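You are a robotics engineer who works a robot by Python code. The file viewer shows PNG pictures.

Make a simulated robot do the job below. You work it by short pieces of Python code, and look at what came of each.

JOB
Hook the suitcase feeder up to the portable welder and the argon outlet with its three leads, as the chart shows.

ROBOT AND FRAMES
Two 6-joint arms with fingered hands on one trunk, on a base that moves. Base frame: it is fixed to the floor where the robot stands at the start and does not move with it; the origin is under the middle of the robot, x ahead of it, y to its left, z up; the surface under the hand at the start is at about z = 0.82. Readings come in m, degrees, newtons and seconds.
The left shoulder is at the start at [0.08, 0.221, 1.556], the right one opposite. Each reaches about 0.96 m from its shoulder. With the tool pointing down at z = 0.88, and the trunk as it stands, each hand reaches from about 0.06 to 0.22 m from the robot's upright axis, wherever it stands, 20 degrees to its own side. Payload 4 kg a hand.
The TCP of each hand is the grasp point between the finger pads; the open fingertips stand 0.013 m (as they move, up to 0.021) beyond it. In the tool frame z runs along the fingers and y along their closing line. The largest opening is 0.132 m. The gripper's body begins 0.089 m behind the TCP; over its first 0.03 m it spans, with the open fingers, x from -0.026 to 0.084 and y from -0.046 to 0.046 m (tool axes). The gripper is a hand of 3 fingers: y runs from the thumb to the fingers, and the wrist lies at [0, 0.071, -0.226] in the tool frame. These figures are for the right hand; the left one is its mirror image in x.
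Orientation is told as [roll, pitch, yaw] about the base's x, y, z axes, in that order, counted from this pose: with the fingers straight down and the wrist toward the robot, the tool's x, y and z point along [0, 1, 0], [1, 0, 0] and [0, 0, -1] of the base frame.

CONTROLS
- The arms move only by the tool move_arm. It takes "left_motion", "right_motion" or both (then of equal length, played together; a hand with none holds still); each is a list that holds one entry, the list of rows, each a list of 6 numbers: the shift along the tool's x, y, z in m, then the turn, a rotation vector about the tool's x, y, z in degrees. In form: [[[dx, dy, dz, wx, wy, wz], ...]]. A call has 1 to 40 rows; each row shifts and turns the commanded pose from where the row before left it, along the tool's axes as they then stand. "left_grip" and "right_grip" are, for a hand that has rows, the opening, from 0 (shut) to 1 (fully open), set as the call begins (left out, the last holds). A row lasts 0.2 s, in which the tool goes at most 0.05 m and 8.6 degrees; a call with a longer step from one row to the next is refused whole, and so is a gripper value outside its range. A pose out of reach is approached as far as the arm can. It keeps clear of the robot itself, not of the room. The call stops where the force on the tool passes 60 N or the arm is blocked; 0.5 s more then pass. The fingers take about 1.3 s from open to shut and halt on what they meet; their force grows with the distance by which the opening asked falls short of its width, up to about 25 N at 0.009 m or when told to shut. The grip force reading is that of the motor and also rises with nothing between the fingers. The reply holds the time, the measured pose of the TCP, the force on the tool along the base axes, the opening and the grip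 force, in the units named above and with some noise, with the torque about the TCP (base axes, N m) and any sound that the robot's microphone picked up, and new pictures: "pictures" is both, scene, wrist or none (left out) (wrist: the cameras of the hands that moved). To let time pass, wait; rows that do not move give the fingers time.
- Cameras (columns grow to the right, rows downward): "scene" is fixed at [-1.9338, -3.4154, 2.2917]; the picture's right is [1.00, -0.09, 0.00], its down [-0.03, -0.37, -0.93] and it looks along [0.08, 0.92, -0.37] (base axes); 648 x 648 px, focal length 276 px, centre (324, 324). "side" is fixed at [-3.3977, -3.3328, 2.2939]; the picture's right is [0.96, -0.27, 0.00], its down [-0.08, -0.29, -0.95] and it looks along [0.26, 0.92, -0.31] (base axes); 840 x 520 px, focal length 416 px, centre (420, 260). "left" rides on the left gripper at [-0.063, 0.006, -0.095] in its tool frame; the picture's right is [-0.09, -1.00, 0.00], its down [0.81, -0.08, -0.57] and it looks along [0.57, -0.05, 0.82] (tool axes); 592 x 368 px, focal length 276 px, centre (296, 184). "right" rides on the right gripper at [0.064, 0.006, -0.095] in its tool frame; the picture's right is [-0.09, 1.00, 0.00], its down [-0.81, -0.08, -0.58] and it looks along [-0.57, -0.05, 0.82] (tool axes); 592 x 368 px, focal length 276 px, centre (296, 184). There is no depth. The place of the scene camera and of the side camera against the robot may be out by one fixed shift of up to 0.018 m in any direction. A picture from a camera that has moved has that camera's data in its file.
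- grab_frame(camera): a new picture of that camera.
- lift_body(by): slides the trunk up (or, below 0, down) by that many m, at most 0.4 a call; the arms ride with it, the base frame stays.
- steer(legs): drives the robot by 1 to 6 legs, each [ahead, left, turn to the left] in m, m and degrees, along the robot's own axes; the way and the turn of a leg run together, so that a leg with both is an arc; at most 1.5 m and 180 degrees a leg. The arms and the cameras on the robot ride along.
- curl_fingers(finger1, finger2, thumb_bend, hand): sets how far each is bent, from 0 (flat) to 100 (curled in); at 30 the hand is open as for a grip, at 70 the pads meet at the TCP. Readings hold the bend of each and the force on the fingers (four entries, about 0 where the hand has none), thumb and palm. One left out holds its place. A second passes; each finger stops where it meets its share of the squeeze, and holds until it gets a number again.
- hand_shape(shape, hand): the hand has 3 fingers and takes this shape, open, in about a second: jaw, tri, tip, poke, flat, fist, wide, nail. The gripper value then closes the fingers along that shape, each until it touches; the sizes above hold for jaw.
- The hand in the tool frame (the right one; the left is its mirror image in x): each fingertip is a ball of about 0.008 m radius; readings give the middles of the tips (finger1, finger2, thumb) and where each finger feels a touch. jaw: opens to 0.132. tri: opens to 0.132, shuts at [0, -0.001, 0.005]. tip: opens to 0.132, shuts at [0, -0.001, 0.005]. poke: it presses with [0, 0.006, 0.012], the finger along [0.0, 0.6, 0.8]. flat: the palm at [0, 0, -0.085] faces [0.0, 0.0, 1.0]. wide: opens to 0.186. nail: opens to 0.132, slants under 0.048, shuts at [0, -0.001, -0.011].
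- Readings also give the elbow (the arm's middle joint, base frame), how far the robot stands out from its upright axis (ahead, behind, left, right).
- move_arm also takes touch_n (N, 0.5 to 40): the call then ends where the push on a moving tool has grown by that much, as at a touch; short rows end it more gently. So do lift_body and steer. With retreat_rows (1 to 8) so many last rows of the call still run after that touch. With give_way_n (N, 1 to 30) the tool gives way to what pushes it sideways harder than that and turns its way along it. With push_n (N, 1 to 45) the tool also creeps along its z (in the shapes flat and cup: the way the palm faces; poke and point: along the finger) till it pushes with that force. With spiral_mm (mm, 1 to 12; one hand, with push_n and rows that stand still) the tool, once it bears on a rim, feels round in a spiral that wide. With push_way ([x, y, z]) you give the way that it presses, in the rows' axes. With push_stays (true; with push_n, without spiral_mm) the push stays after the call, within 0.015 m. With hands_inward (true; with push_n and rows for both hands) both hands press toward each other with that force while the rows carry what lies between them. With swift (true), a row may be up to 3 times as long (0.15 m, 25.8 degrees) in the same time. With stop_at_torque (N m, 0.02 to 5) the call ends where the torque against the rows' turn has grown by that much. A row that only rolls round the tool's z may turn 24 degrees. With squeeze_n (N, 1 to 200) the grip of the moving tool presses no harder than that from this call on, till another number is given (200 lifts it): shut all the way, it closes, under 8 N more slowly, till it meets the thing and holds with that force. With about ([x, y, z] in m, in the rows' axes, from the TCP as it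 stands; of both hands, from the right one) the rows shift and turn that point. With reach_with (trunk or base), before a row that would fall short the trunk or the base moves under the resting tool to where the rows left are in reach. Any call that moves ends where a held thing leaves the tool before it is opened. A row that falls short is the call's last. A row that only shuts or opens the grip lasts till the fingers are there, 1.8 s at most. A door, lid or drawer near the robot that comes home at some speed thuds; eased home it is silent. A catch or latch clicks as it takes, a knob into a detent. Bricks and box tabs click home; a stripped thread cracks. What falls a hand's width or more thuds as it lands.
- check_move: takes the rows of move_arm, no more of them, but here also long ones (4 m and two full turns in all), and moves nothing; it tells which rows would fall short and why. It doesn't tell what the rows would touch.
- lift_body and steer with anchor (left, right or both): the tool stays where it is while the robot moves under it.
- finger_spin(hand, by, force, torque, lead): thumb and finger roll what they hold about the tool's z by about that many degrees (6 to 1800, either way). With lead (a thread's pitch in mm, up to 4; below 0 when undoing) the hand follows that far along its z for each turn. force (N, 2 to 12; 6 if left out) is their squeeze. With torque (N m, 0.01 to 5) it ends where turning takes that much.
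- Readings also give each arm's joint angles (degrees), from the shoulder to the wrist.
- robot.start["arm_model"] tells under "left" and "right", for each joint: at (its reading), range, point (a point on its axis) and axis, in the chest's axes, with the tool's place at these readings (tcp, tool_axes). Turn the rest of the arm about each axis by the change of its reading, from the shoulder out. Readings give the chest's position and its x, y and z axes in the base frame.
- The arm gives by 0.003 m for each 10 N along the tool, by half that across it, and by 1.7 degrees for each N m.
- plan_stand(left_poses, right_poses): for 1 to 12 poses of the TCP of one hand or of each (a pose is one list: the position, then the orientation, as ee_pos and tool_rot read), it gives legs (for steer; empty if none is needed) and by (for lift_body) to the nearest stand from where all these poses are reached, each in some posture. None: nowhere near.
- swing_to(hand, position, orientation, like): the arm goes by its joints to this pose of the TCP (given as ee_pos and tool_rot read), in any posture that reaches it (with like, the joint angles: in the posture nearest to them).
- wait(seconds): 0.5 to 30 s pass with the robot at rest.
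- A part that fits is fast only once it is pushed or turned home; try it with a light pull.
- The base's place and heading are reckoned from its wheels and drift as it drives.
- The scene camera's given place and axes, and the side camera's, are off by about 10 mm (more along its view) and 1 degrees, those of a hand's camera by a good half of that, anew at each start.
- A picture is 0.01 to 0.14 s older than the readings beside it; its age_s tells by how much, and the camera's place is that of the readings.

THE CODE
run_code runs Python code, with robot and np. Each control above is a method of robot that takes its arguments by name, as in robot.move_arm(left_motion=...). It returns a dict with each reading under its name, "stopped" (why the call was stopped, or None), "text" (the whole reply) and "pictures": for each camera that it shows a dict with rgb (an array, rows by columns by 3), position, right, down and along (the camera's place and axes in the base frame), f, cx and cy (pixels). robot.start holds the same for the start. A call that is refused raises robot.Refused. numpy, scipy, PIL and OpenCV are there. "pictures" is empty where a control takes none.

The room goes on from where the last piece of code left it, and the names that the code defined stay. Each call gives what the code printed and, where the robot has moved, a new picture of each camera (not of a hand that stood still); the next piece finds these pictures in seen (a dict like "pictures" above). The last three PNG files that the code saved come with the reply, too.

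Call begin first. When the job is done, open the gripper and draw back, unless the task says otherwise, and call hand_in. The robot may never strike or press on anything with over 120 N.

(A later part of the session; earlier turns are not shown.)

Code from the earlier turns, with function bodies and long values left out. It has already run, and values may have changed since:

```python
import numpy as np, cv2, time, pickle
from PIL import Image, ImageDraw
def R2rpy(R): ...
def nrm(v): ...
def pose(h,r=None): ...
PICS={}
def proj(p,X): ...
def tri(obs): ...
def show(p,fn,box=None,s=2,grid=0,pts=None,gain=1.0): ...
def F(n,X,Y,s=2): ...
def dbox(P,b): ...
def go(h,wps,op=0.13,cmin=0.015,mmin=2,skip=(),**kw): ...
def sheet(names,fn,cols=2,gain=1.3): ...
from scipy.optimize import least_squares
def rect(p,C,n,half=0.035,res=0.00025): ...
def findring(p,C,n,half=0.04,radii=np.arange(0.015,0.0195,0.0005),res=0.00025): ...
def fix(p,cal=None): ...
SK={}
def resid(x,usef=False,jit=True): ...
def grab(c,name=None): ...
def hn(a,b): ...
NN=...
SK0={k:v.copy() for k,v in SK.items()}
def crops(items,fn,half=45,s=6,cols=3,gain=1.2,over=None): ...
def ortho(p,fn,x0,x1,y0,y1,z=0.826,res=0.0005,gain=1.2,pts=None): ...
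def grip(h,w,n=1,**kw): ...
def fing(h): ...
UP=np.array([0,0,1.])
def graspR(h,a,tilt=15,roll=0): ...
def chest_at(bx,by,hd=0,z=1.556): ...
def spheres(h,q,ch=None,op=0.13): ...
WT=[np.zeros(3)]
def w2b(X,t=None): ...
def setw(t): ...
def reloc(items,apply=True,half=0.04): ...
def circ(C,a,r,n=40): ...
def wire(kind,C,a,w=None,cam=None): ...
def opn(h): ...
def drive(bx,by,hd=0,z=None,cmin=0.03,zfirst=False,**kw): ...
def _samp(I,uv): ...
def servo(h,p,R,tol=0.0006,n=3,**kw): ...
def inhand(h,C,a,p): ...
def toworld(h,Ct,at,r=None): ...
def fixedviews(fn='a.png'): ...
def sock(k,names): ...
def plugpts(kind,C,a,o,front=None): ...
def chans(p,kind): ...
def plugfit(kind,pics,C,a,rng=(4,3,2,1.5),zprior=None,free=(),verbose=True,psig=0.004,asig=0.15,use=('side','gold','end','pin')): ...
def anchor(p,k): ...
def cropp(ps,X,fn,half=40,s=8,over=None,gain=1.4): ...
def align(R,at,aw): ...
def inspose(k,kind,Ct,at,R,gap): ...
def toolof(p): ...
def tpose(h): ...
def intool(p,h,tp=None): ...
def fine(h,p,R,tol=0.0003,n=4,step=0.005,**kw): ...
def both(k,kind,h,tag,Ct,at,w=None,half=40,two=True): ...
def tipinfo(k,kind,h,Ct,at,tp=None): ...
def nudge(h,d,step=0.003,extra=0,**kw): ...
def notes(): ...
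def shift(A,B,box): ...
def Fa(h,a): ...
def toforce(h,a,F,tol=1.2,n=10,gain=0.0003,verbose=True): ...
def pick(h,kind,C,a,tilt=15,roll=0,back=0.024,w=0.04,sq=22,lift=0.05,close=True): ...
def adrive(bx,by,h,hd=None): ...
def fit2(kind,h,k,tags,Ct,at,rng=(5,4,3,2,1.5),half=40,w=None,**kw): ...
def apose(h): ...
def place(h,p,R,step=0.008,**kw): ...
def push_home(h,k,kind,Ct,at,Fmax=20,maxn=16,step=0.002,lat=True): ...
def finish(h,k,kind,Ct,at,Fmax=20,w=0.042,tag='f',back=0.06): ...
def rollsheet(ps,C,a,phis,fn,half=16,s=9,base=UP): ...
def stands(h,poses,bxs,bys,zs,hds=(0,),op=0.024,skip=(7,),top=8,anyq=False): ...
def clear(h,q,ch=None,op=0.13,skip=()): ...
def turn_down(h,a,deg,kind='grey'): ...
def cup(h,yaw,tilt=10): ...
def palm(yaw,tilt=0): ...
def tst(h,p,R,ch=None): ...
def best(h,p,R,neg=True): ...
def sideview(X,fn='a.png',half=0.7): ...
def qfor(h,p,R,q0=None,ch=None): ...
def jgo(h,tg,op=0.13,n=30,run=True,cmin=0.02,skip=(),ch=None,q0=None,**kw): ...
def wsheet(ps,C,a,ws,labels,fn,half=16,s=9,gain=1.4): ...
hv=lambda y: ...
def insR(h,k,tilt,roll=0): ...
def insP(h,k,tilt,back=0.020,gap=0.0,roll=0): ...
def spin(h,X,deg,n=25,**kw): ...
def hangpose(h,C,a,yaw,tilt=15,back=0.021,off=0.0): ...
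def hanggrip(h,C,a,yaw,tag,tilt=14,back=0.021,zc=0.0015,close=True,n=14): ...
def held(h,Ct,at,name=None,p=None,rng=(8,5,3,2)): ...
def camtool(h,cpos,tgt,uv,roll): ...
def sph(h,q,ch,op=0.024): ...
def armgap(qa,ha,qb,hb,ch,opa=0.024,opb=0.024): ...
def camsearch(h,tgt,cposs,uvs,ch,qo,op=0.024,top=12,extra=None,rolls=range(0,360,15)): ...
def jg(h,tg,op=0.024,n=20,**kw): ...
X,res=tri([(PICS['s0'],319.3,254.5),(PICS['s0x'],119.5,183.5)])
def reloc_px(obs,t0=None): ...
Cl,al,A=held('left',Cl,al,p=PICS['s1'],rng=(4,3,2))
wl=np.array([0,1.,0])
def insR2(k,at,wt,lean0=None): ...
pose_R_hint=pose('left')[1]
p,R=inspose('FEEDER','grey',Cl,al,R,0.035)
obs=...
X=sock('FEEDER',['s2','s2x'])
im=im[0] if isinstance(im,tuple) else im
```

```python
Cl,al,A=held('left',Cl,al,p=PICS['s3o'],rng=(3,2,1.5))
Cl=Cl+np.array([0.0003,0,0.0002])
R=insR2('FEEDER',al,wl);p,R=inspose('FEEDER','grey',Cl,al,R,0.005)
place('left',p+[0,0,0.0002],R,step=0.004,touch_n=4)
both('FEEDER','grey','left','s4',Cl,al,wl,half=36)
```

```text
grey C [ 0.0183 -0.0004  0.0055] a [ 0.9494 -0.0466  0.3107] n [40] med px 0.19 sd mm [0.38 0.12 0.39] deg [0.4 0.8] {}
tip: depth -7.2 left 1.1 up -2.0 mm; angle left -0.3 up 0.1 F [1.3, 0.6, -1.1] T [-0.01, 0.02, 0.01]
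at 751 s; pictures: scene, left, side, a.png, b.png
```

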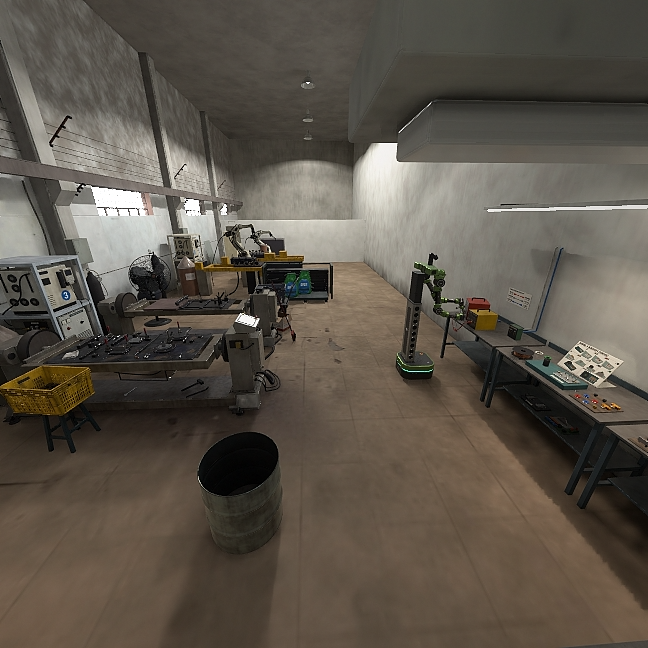

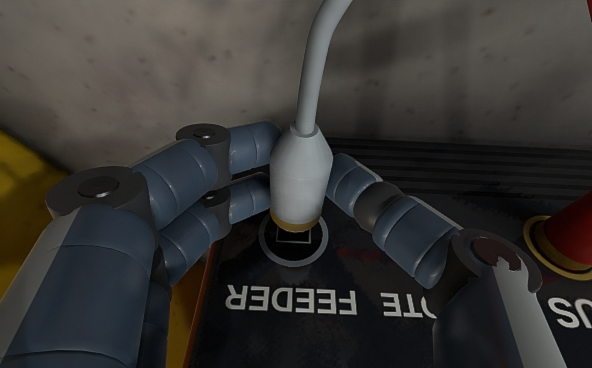

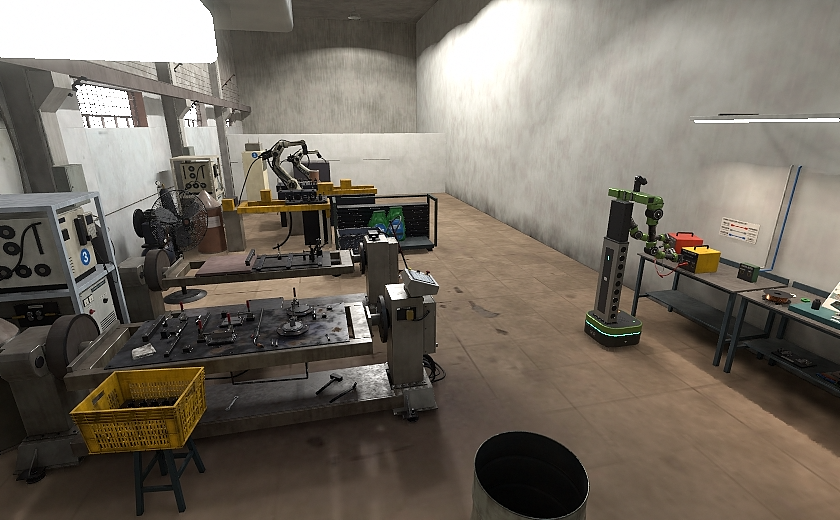

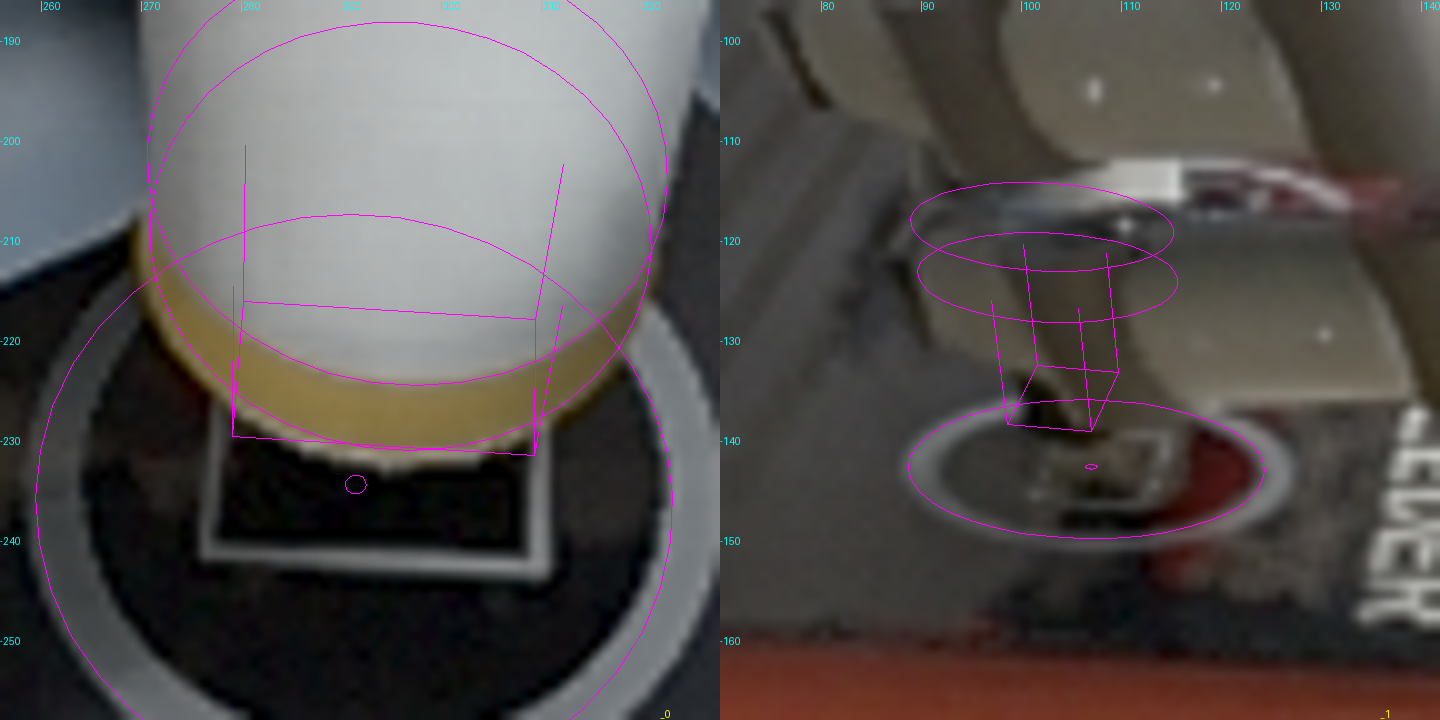

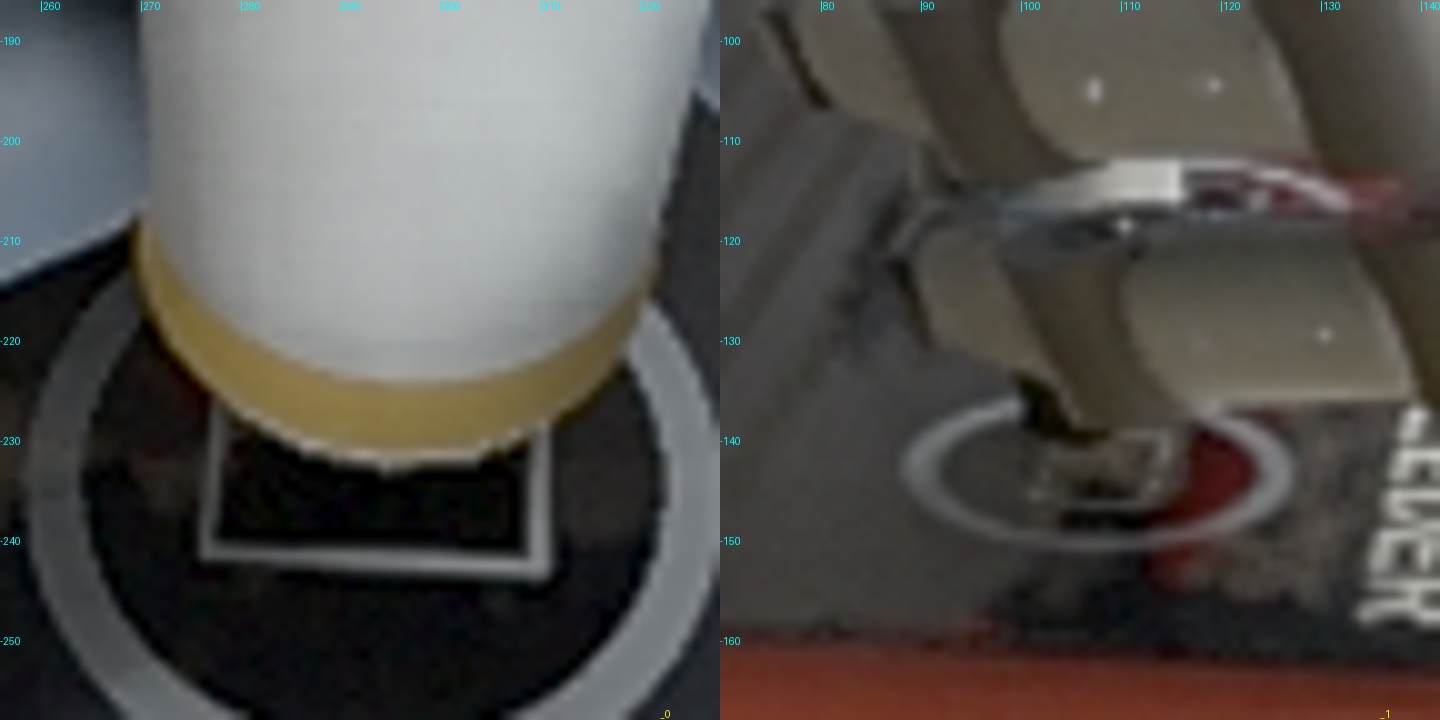

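```python
aw=-NN['FEEDER']
nudge('left',UP*0.0014+aw*0.004,step=0.002,extra=2,touch_n=4)
both('FEEDER','grey','left','s5',Cl,al,wl,half=36)
```

```text
tip: depth -2.4 left 1.4 up -1.8 mm; angle left -0.3 up 0.1 F [0.1, 0.2, -0.4] T [-0.02, 0.01, 0.02]
at 752 s; pictures: scene, left, side, a.png, b.png
```

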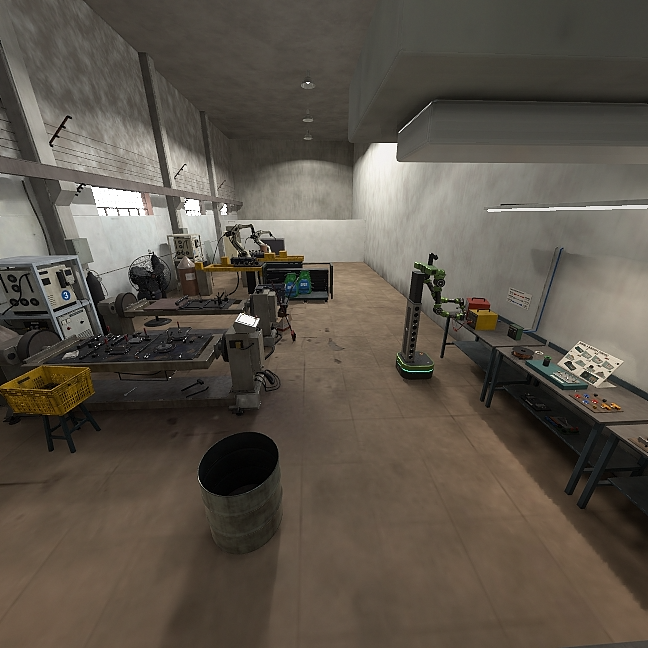

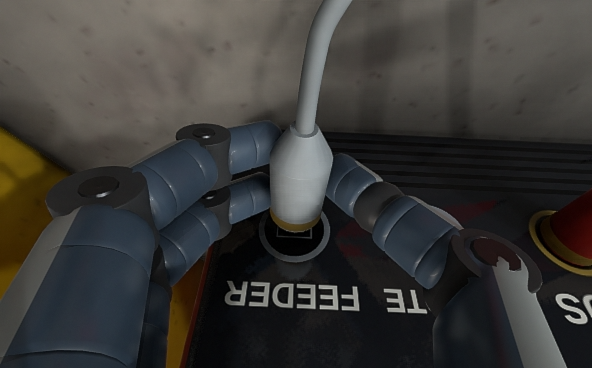

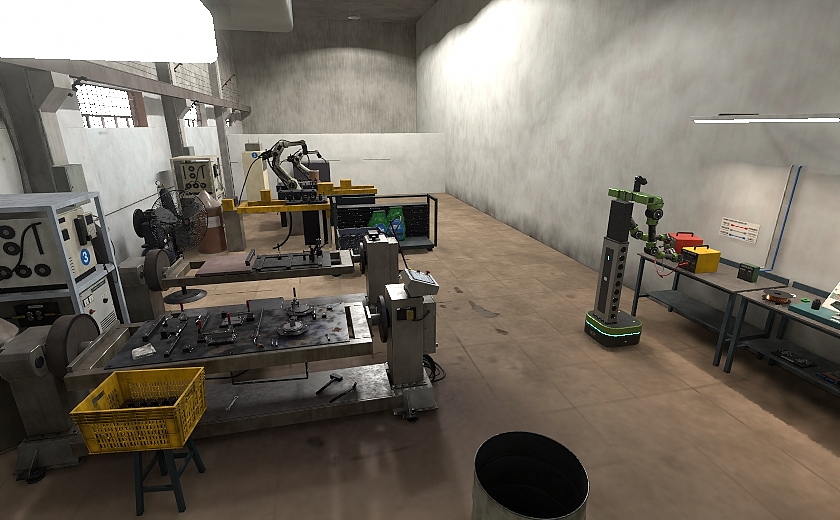

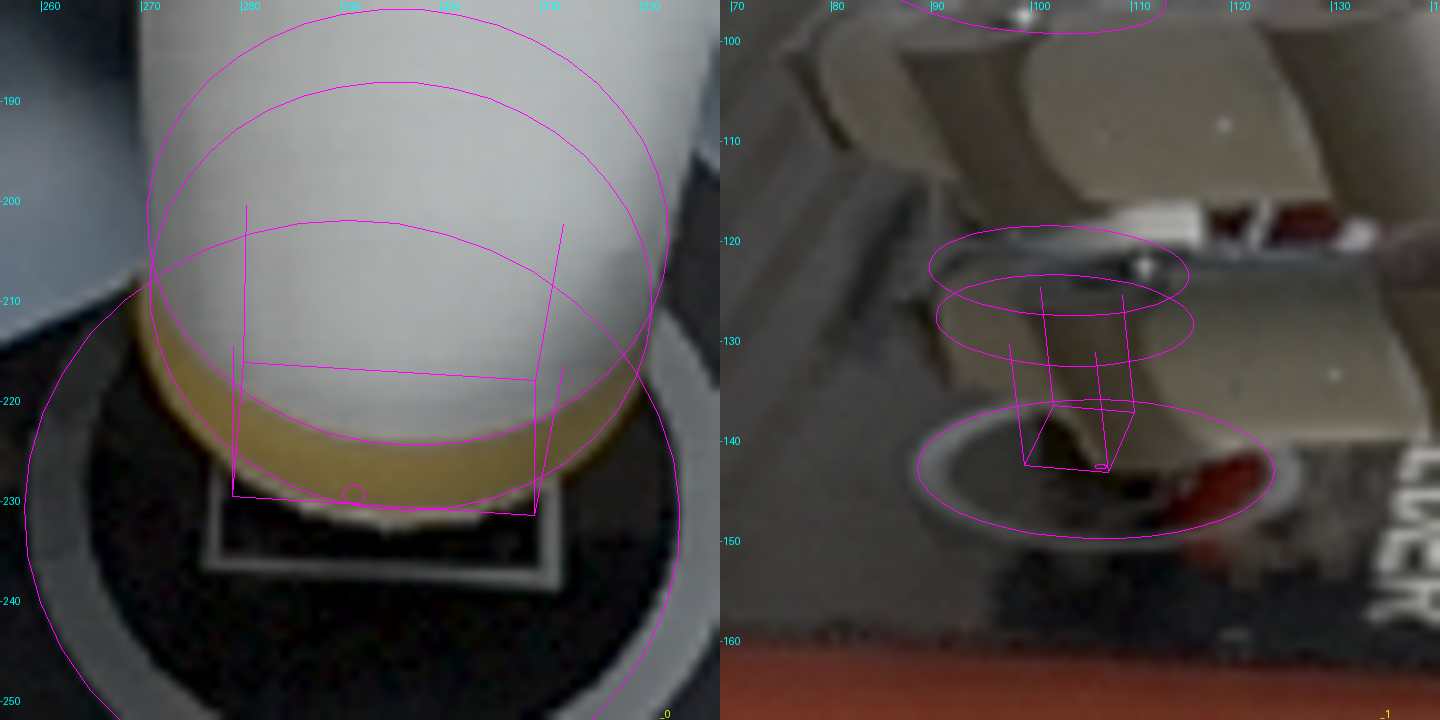

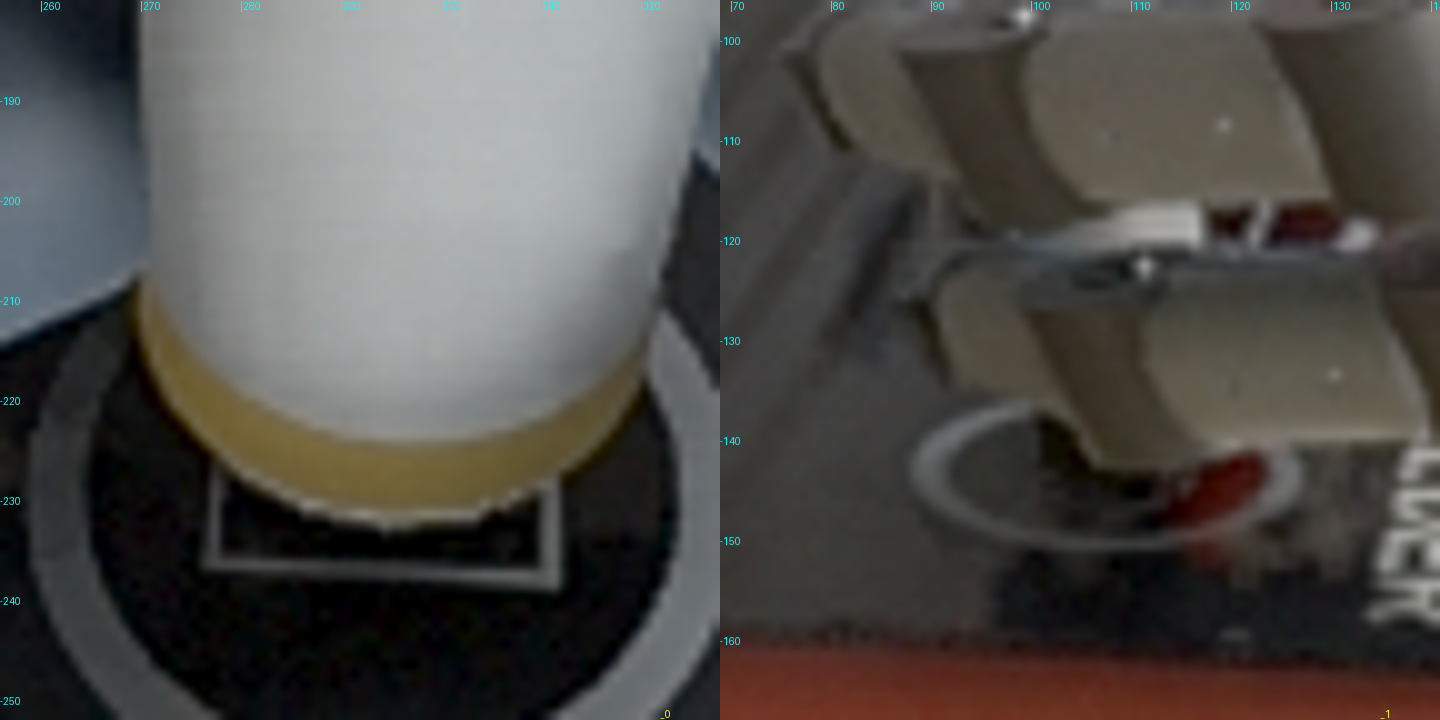

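```python
nudge('left',UP*0.0010,step=0.001,extra=3)
both('FEEDER','grey','left','s6',Cl,al,wl,half=36,two=False)
import shutil;shutil.copy('a.png','c.png')
r=nudge('left',aw*0.010,step=0.001,extra=2,touch_n=4);print(r['stopped']);notes()
both('FEEDER','grey','left','s7',Cl,al,wl,half=36);fing('left')
```

```text
tip: depth -2.7 left 1.0 up 1.8 mm; angle left -0.3 up 0.2 F [-0.7, -0.8, -0.4] T [-0.01, -0.01, -0.01]
stopped in row 10 (left hand): the force on the tool changed by as much as was asked; the commanded pose now lies on the row's line, as far along as the tool got
["stopped in row 10 (left hand): the force on the tool changed by as much as was asked; the commanded pose now lies on the row's line, as far along as the tool got"]
tip: depth 1.4 left 1.4 up 0.8 mm; angle left -0.2 up 0.1 F [-0.9, 0.6, -0.5] T [0.02, 0.03, 0.03]
left jaw open 0.017 bend [66.0, 66.0, 65.0] tips [[-0.0123, 0.0144, 0.0032], [0.0117, 0.0164, 0.0055], [0.0004, -0.0159, 0.0027]] ff [8.0, 11.6, 0.0, 0.0, 19.5, 0.0] gf 22.2
    left_touch [[-0.0106, 0.01, 0.0014], [0.012, 0.0112, 0.0048], [0.0015, -0.0102, 0.0032]]
at 756 s; pictures: scene, left, side, c.png, a.png, b.png
```

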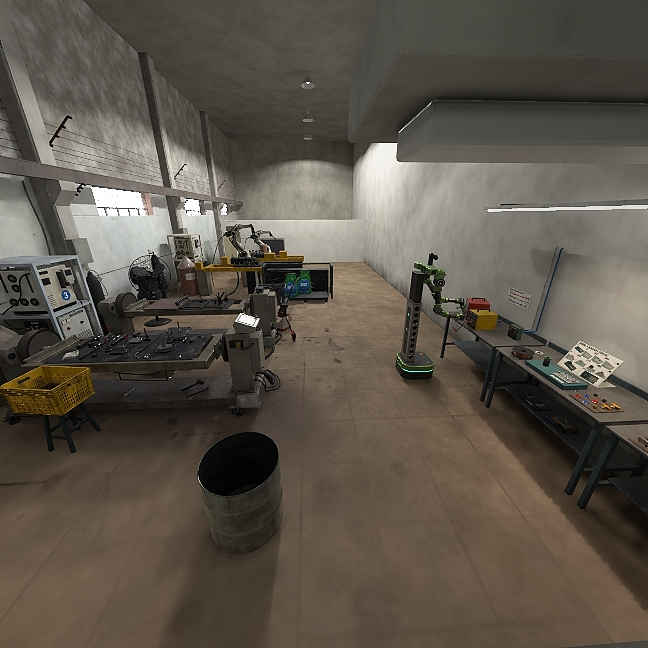

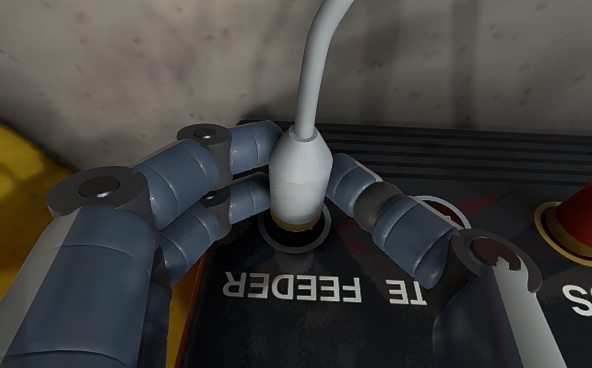

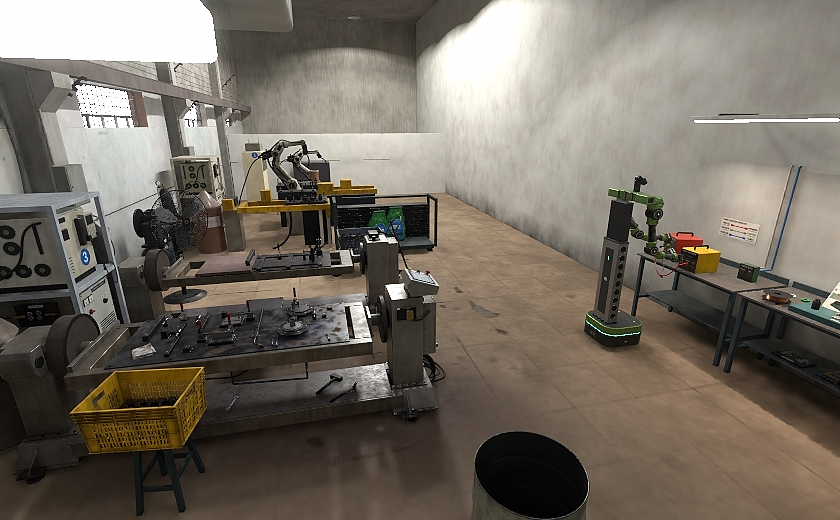

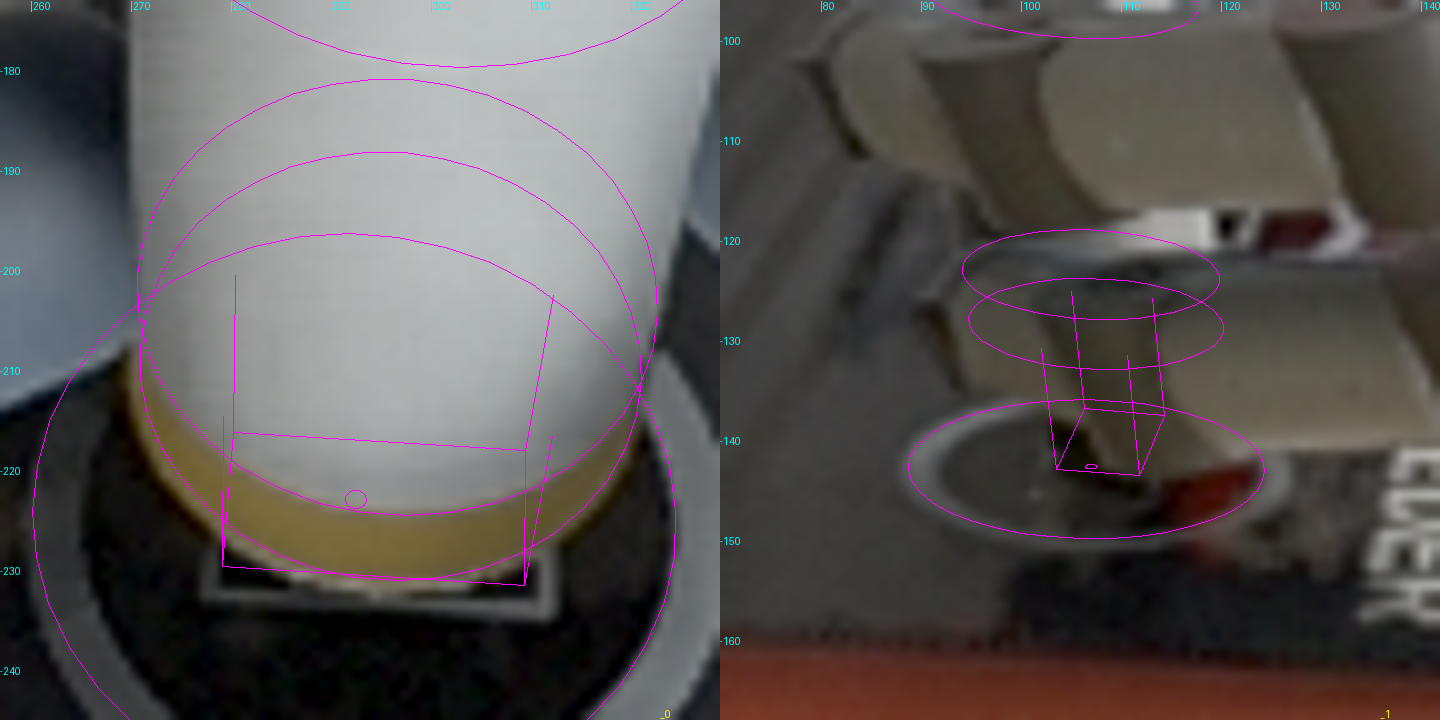

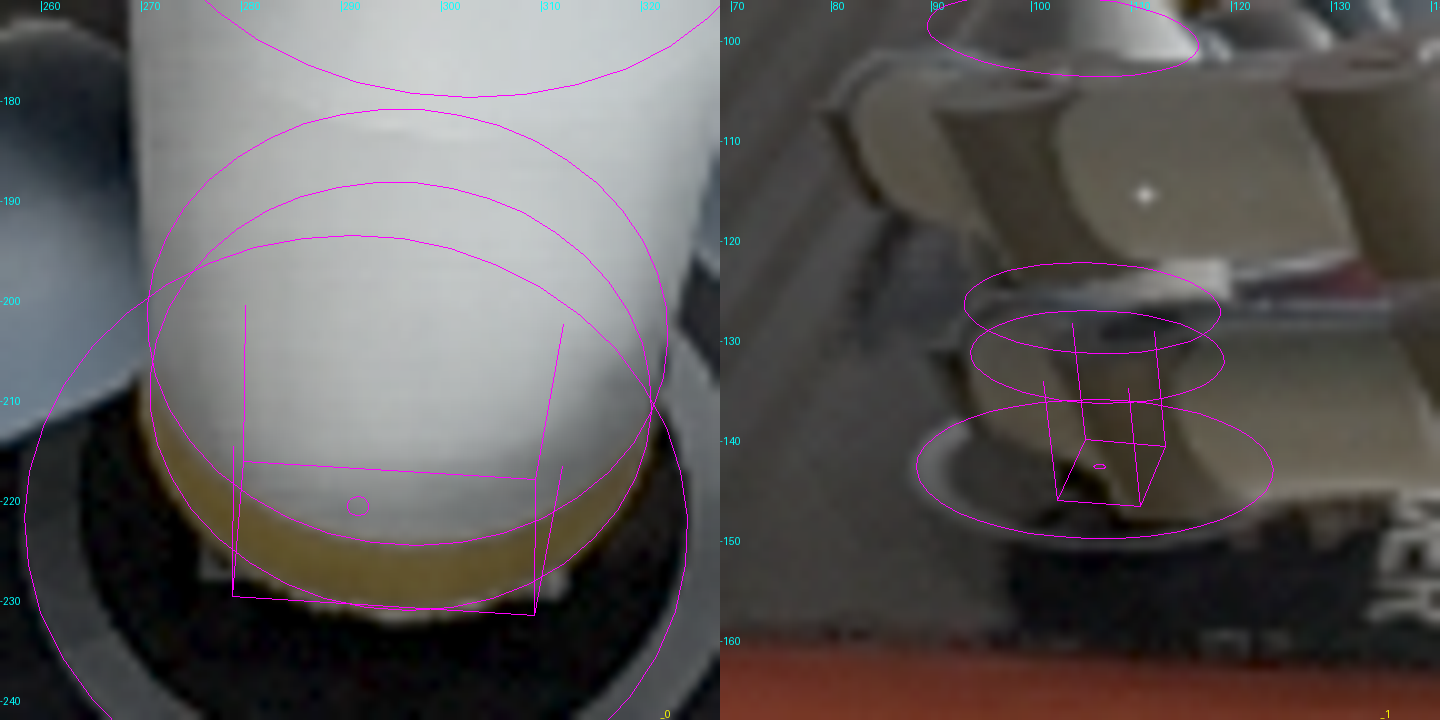

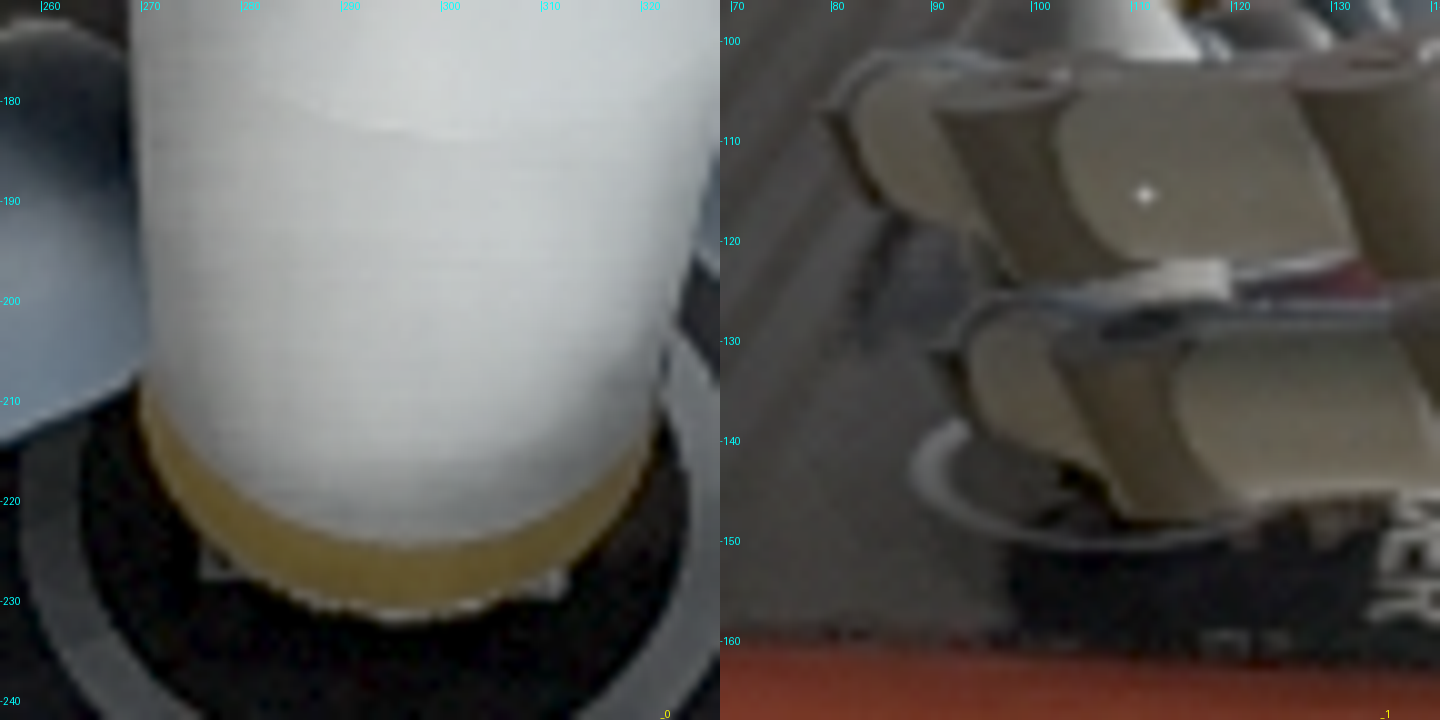

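```python
Cl,al,A=held('left',Cl,al,p=PICS['s7o'],rng=(3,2,1.5))
nudge('left',-UP*0.001,step=0.001,extra=3);tipinfo('FEEDER','grey','left',Cl,al)
for i in range(4):
    nudge('left',aw*0.0015,step=0.001,extra=3);notes();tipinfo('FEEDER','grey','left',Cl,al)
    if Fa('left',aw)>7: break
Cl,al,A=held('left',Cl,al,rng=(3,2,1.5))
both('FEEDER','grey','left','s8',Cl,al,wl,half=36);fing('left')
```

```text
grey C [ 0.0179 -0.0004  0.0054] a [ 0.9383 -0.053   0.3417] n [45] med px 0.24 sd mm [0.43 0.12 0.44] deg [0.4 0.6] {}
tip: depth 0.9 left 1.3 up -0.7 mm; angle left 0.1 up -1.7 F [-0.6, -0.3, 0.3] T [-0.02, -0.02, -0.03]
tip: depth 1.0 left 1.6 up -0.9 mm; angle left 0.1 up -1.8 F [-2.8, 1.2, -0.5] T [0.01, -0.03, 0.0]
tip: depth 2.8 left 0.8 up -1.2 mm; angle left 0.1 up -1.8 F [-6.3, 1.9, -0.2] T [0.0, -0.01, -0.02]
tip: depth 3.8 left 0.9 up -0.5 mm; angle left 0.0 up -1.8 F [-3.2, 1.4, 0.2] T [0.0, -0.02, -0.02]
tip: depth 4.2 left 1.0 up -0.5 mm; angle left 0.0 up -1.9 F [-5.8, 1.6, 0.4] T [0.01, -0.03, 0.0]
grey C [ 0.0187 -0.0003  0.0062] a [ 0.9371 -0.0471  0.3459] n [45] med px 0.11 sd mm [0.3  0.08 0.27] deg [0.2 0.3] {}
tip: depth 5.2 left 0.8 up -1.1 mm; angle left -0.3 up -2.2 F [-5.8, 1.6, 0.4] T [0.01, -0.03, 0.0]
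left jaw open 0.017 bend [66.0, 66.0, 65.0] tips [[-0.0123, 0.0144, 0.0032], [0.0121, 0.0159, 0.0036], [0.0004, -0.0159, 0.0027]] ff [8.4, 12.0, 0.0, 0.0, 19.6, 0.1] gf 22.4
    left_touch [[-0.0109, 0.0098, 0.0017], [0.0115, 0.0112, 0.0052], [0.0015, -0.0105, 0.0039]]
at 761 s; pictures: scene, left, side, a.png, b.png
```

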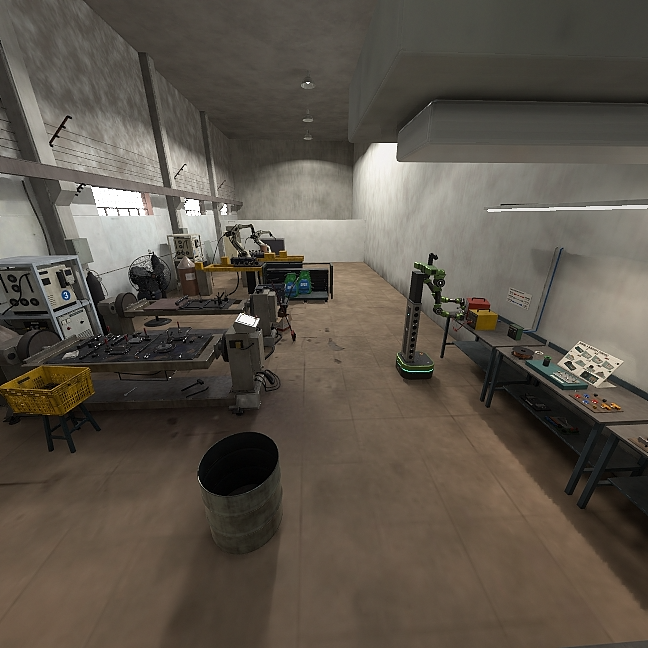

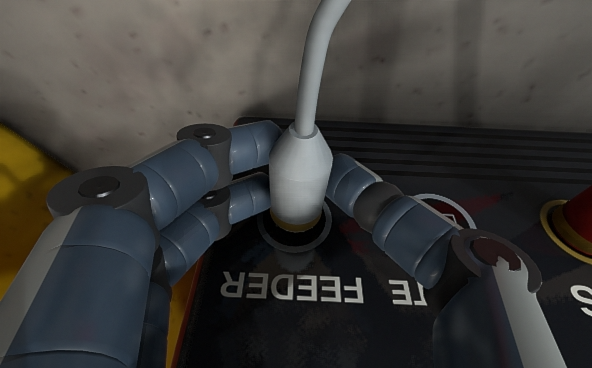

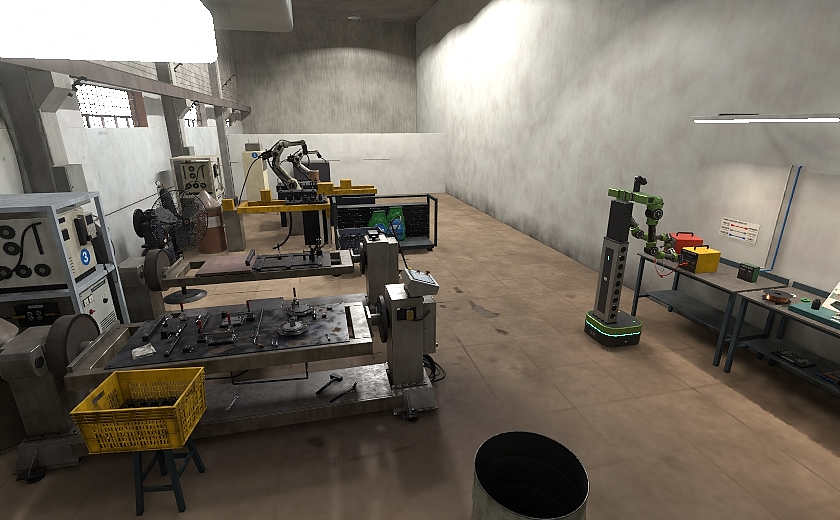

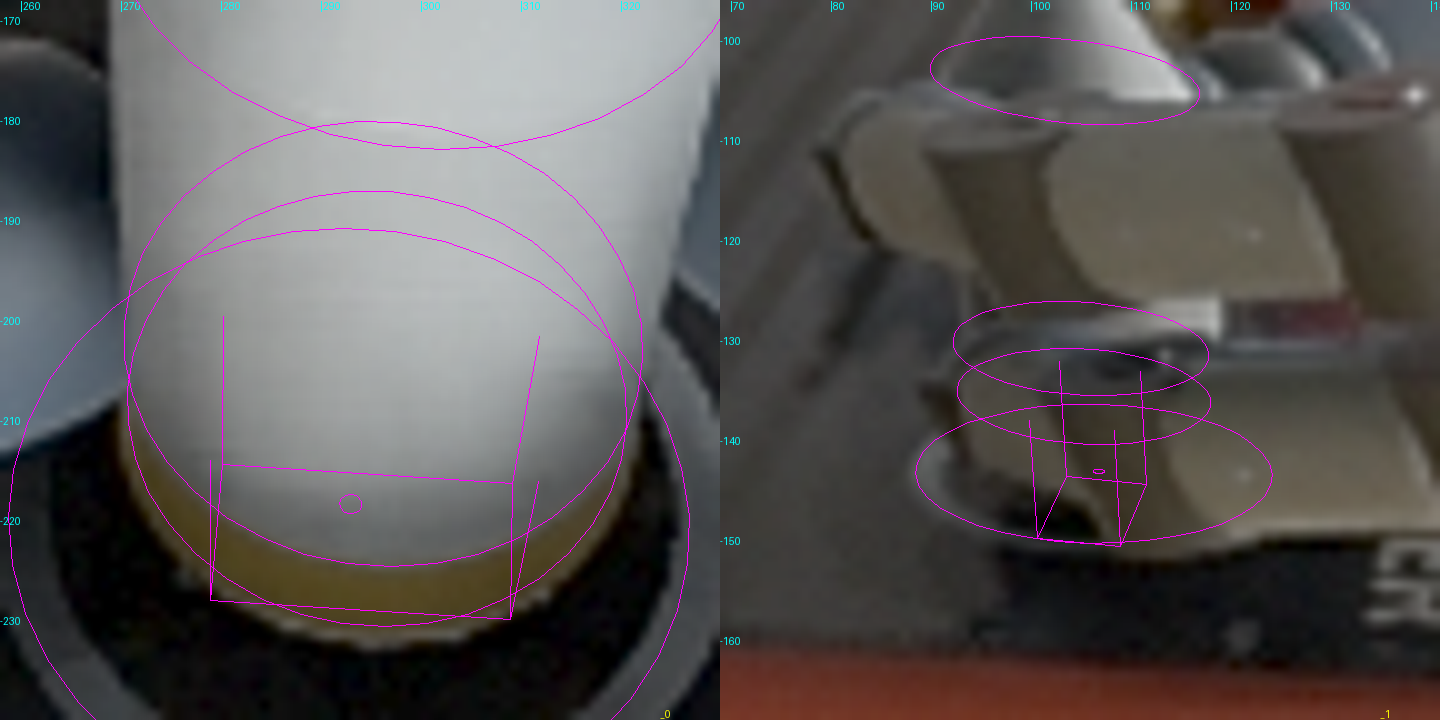

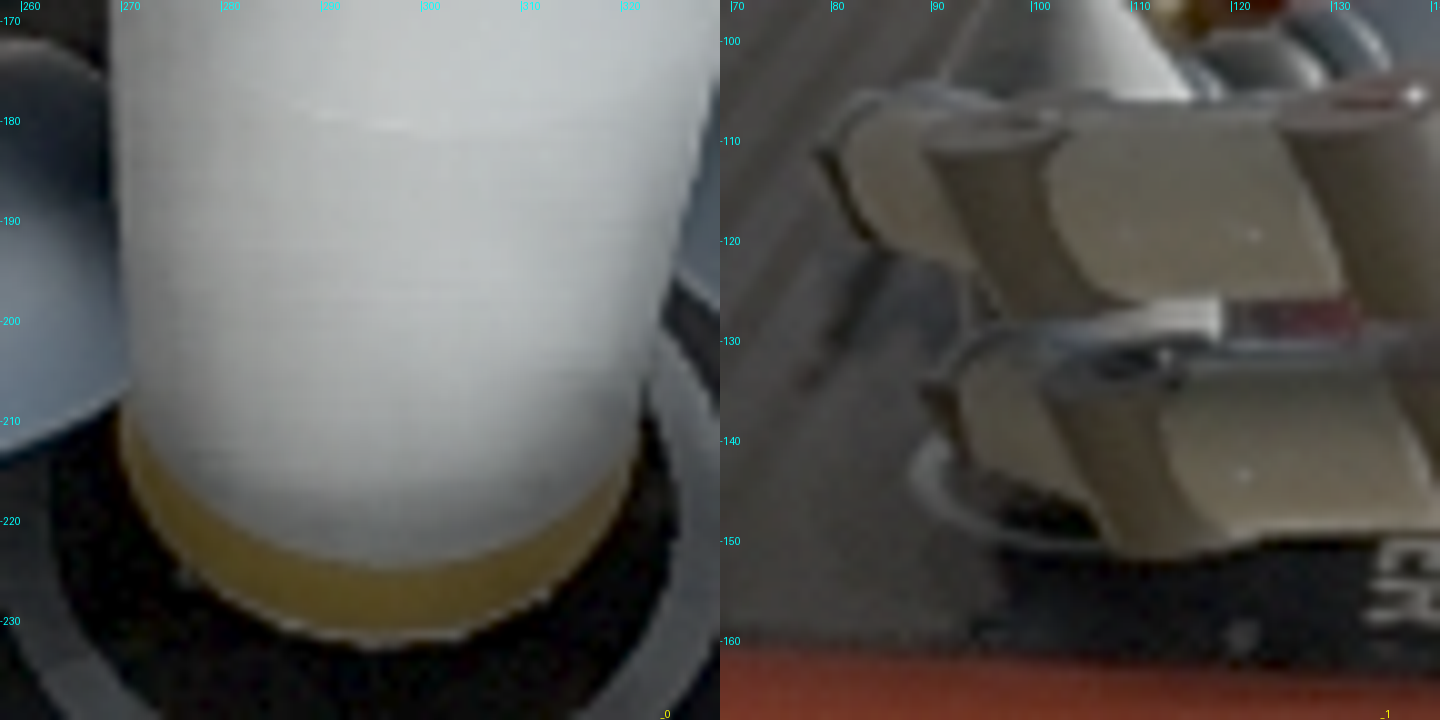

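```python
heard=push_home('left','FEEDER','grey',Cl,al,Fmax=17,maxn=12,step=0.0015);print(heard)
Cl,al,A=held('left',Cl,al,rng=(3,2,1.5))
both('FEEDER','grey','left','s9',Cl,al,wl,half=40);fing('left')
```

```text
tip: depth 5.8 left 0.4 up -1.7 mm; angle left -0.3 up -2.4 F [-7.6, 3.0, 0.5] T [0.0, -0.02, -0.03]
tip: depth 6.5 left 2.0 up -2.9 mm; angle left -0.4 up -2.2 F [-10.3, 4.2, -1.1] T [-0.04, -0.07, -0.01]
tip: depth 6.9 left 2.0 up -3.1 mm; angle left -0.4 up -2.3 F [-11.6, 4.1, -0.6] T [0.01, -0.04, -0.02]
tip: depth 8.4 left 1.0 up -1.6 mm; angle left -0.2 up -2.4 F [-13.6, 4.9, 0.7] T [0.01, -0.05, 0.0]
tip: depth 8.9 left 0.9 up -1.7 mm; angle left -0.3 up -2.5 F [-15.0, 5.8, 0.1] T [0.0, -0.03, -0.02]
tip: depth 9.1 left 0.6 up -3.2 mm; angle left -0.3 up -2.6 F [-15.4, 6.2, -0.6] T [-0.01, -0.06, -0.04]
tip: depth 13.5 left 2.3 up -5.0 mm; angle left -0.3 up -2.5 F [-6.2, 2.9, -7.2] T [0.01, -0.02, -0.02]
tip: depth 14.0 left 2.1 up -5.7 mm; angle left -0.3 up -2.6 F [-9.4, 3.0, -8.2] T [0.05, -0.06, -0.07]
tip: depth 14.3 left 0.1 up -7.9 mm; angle left -0.5 up -2.5 F [-10.7, 3.7, -9.3] T [0.0, -0.02, -0.05]
tip: depth 14.0 left 0.5 up -7.6 mm; angle left -0.6 up -2.5 F [-16.2, 5.8, -3.9] T [-0.15, 0.01, -0.23]
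False
grey C [ 0.0196 -0.0016  0.003 ] a [ 0.9439 -0.0808  0.3201] n [11] med px 0.11 sd mm [0.97 0.45 1.25] deg [0.4 0.7] {}
tip: depth 14.0 left 2.3 up -3.9 mm; angle left 1.3 up -1.0 F [-16.2, 5.8, -3.9] T [-0.15, 0.01, -0.23]
left jaw open 0.014 bend [70.0, 67.0, 66.0] tips [[-0.0117, 0.0087, 0.0036], [0.0121, 0.0141, 0.0044], [-0.0009, -0.0119, 0.0017]] ff [4.5, 18.9, 0.0, 0.0, 15.4, 0.1] gf 22.2
    left_touch [[-0.0102, 0.0082, -0.0036], [0.0141, 0.0096, 0.0059], [0.0015, -0.008, -0.0023]]
at 774 s; pictures: scene, left, side, a.png, b.png
```

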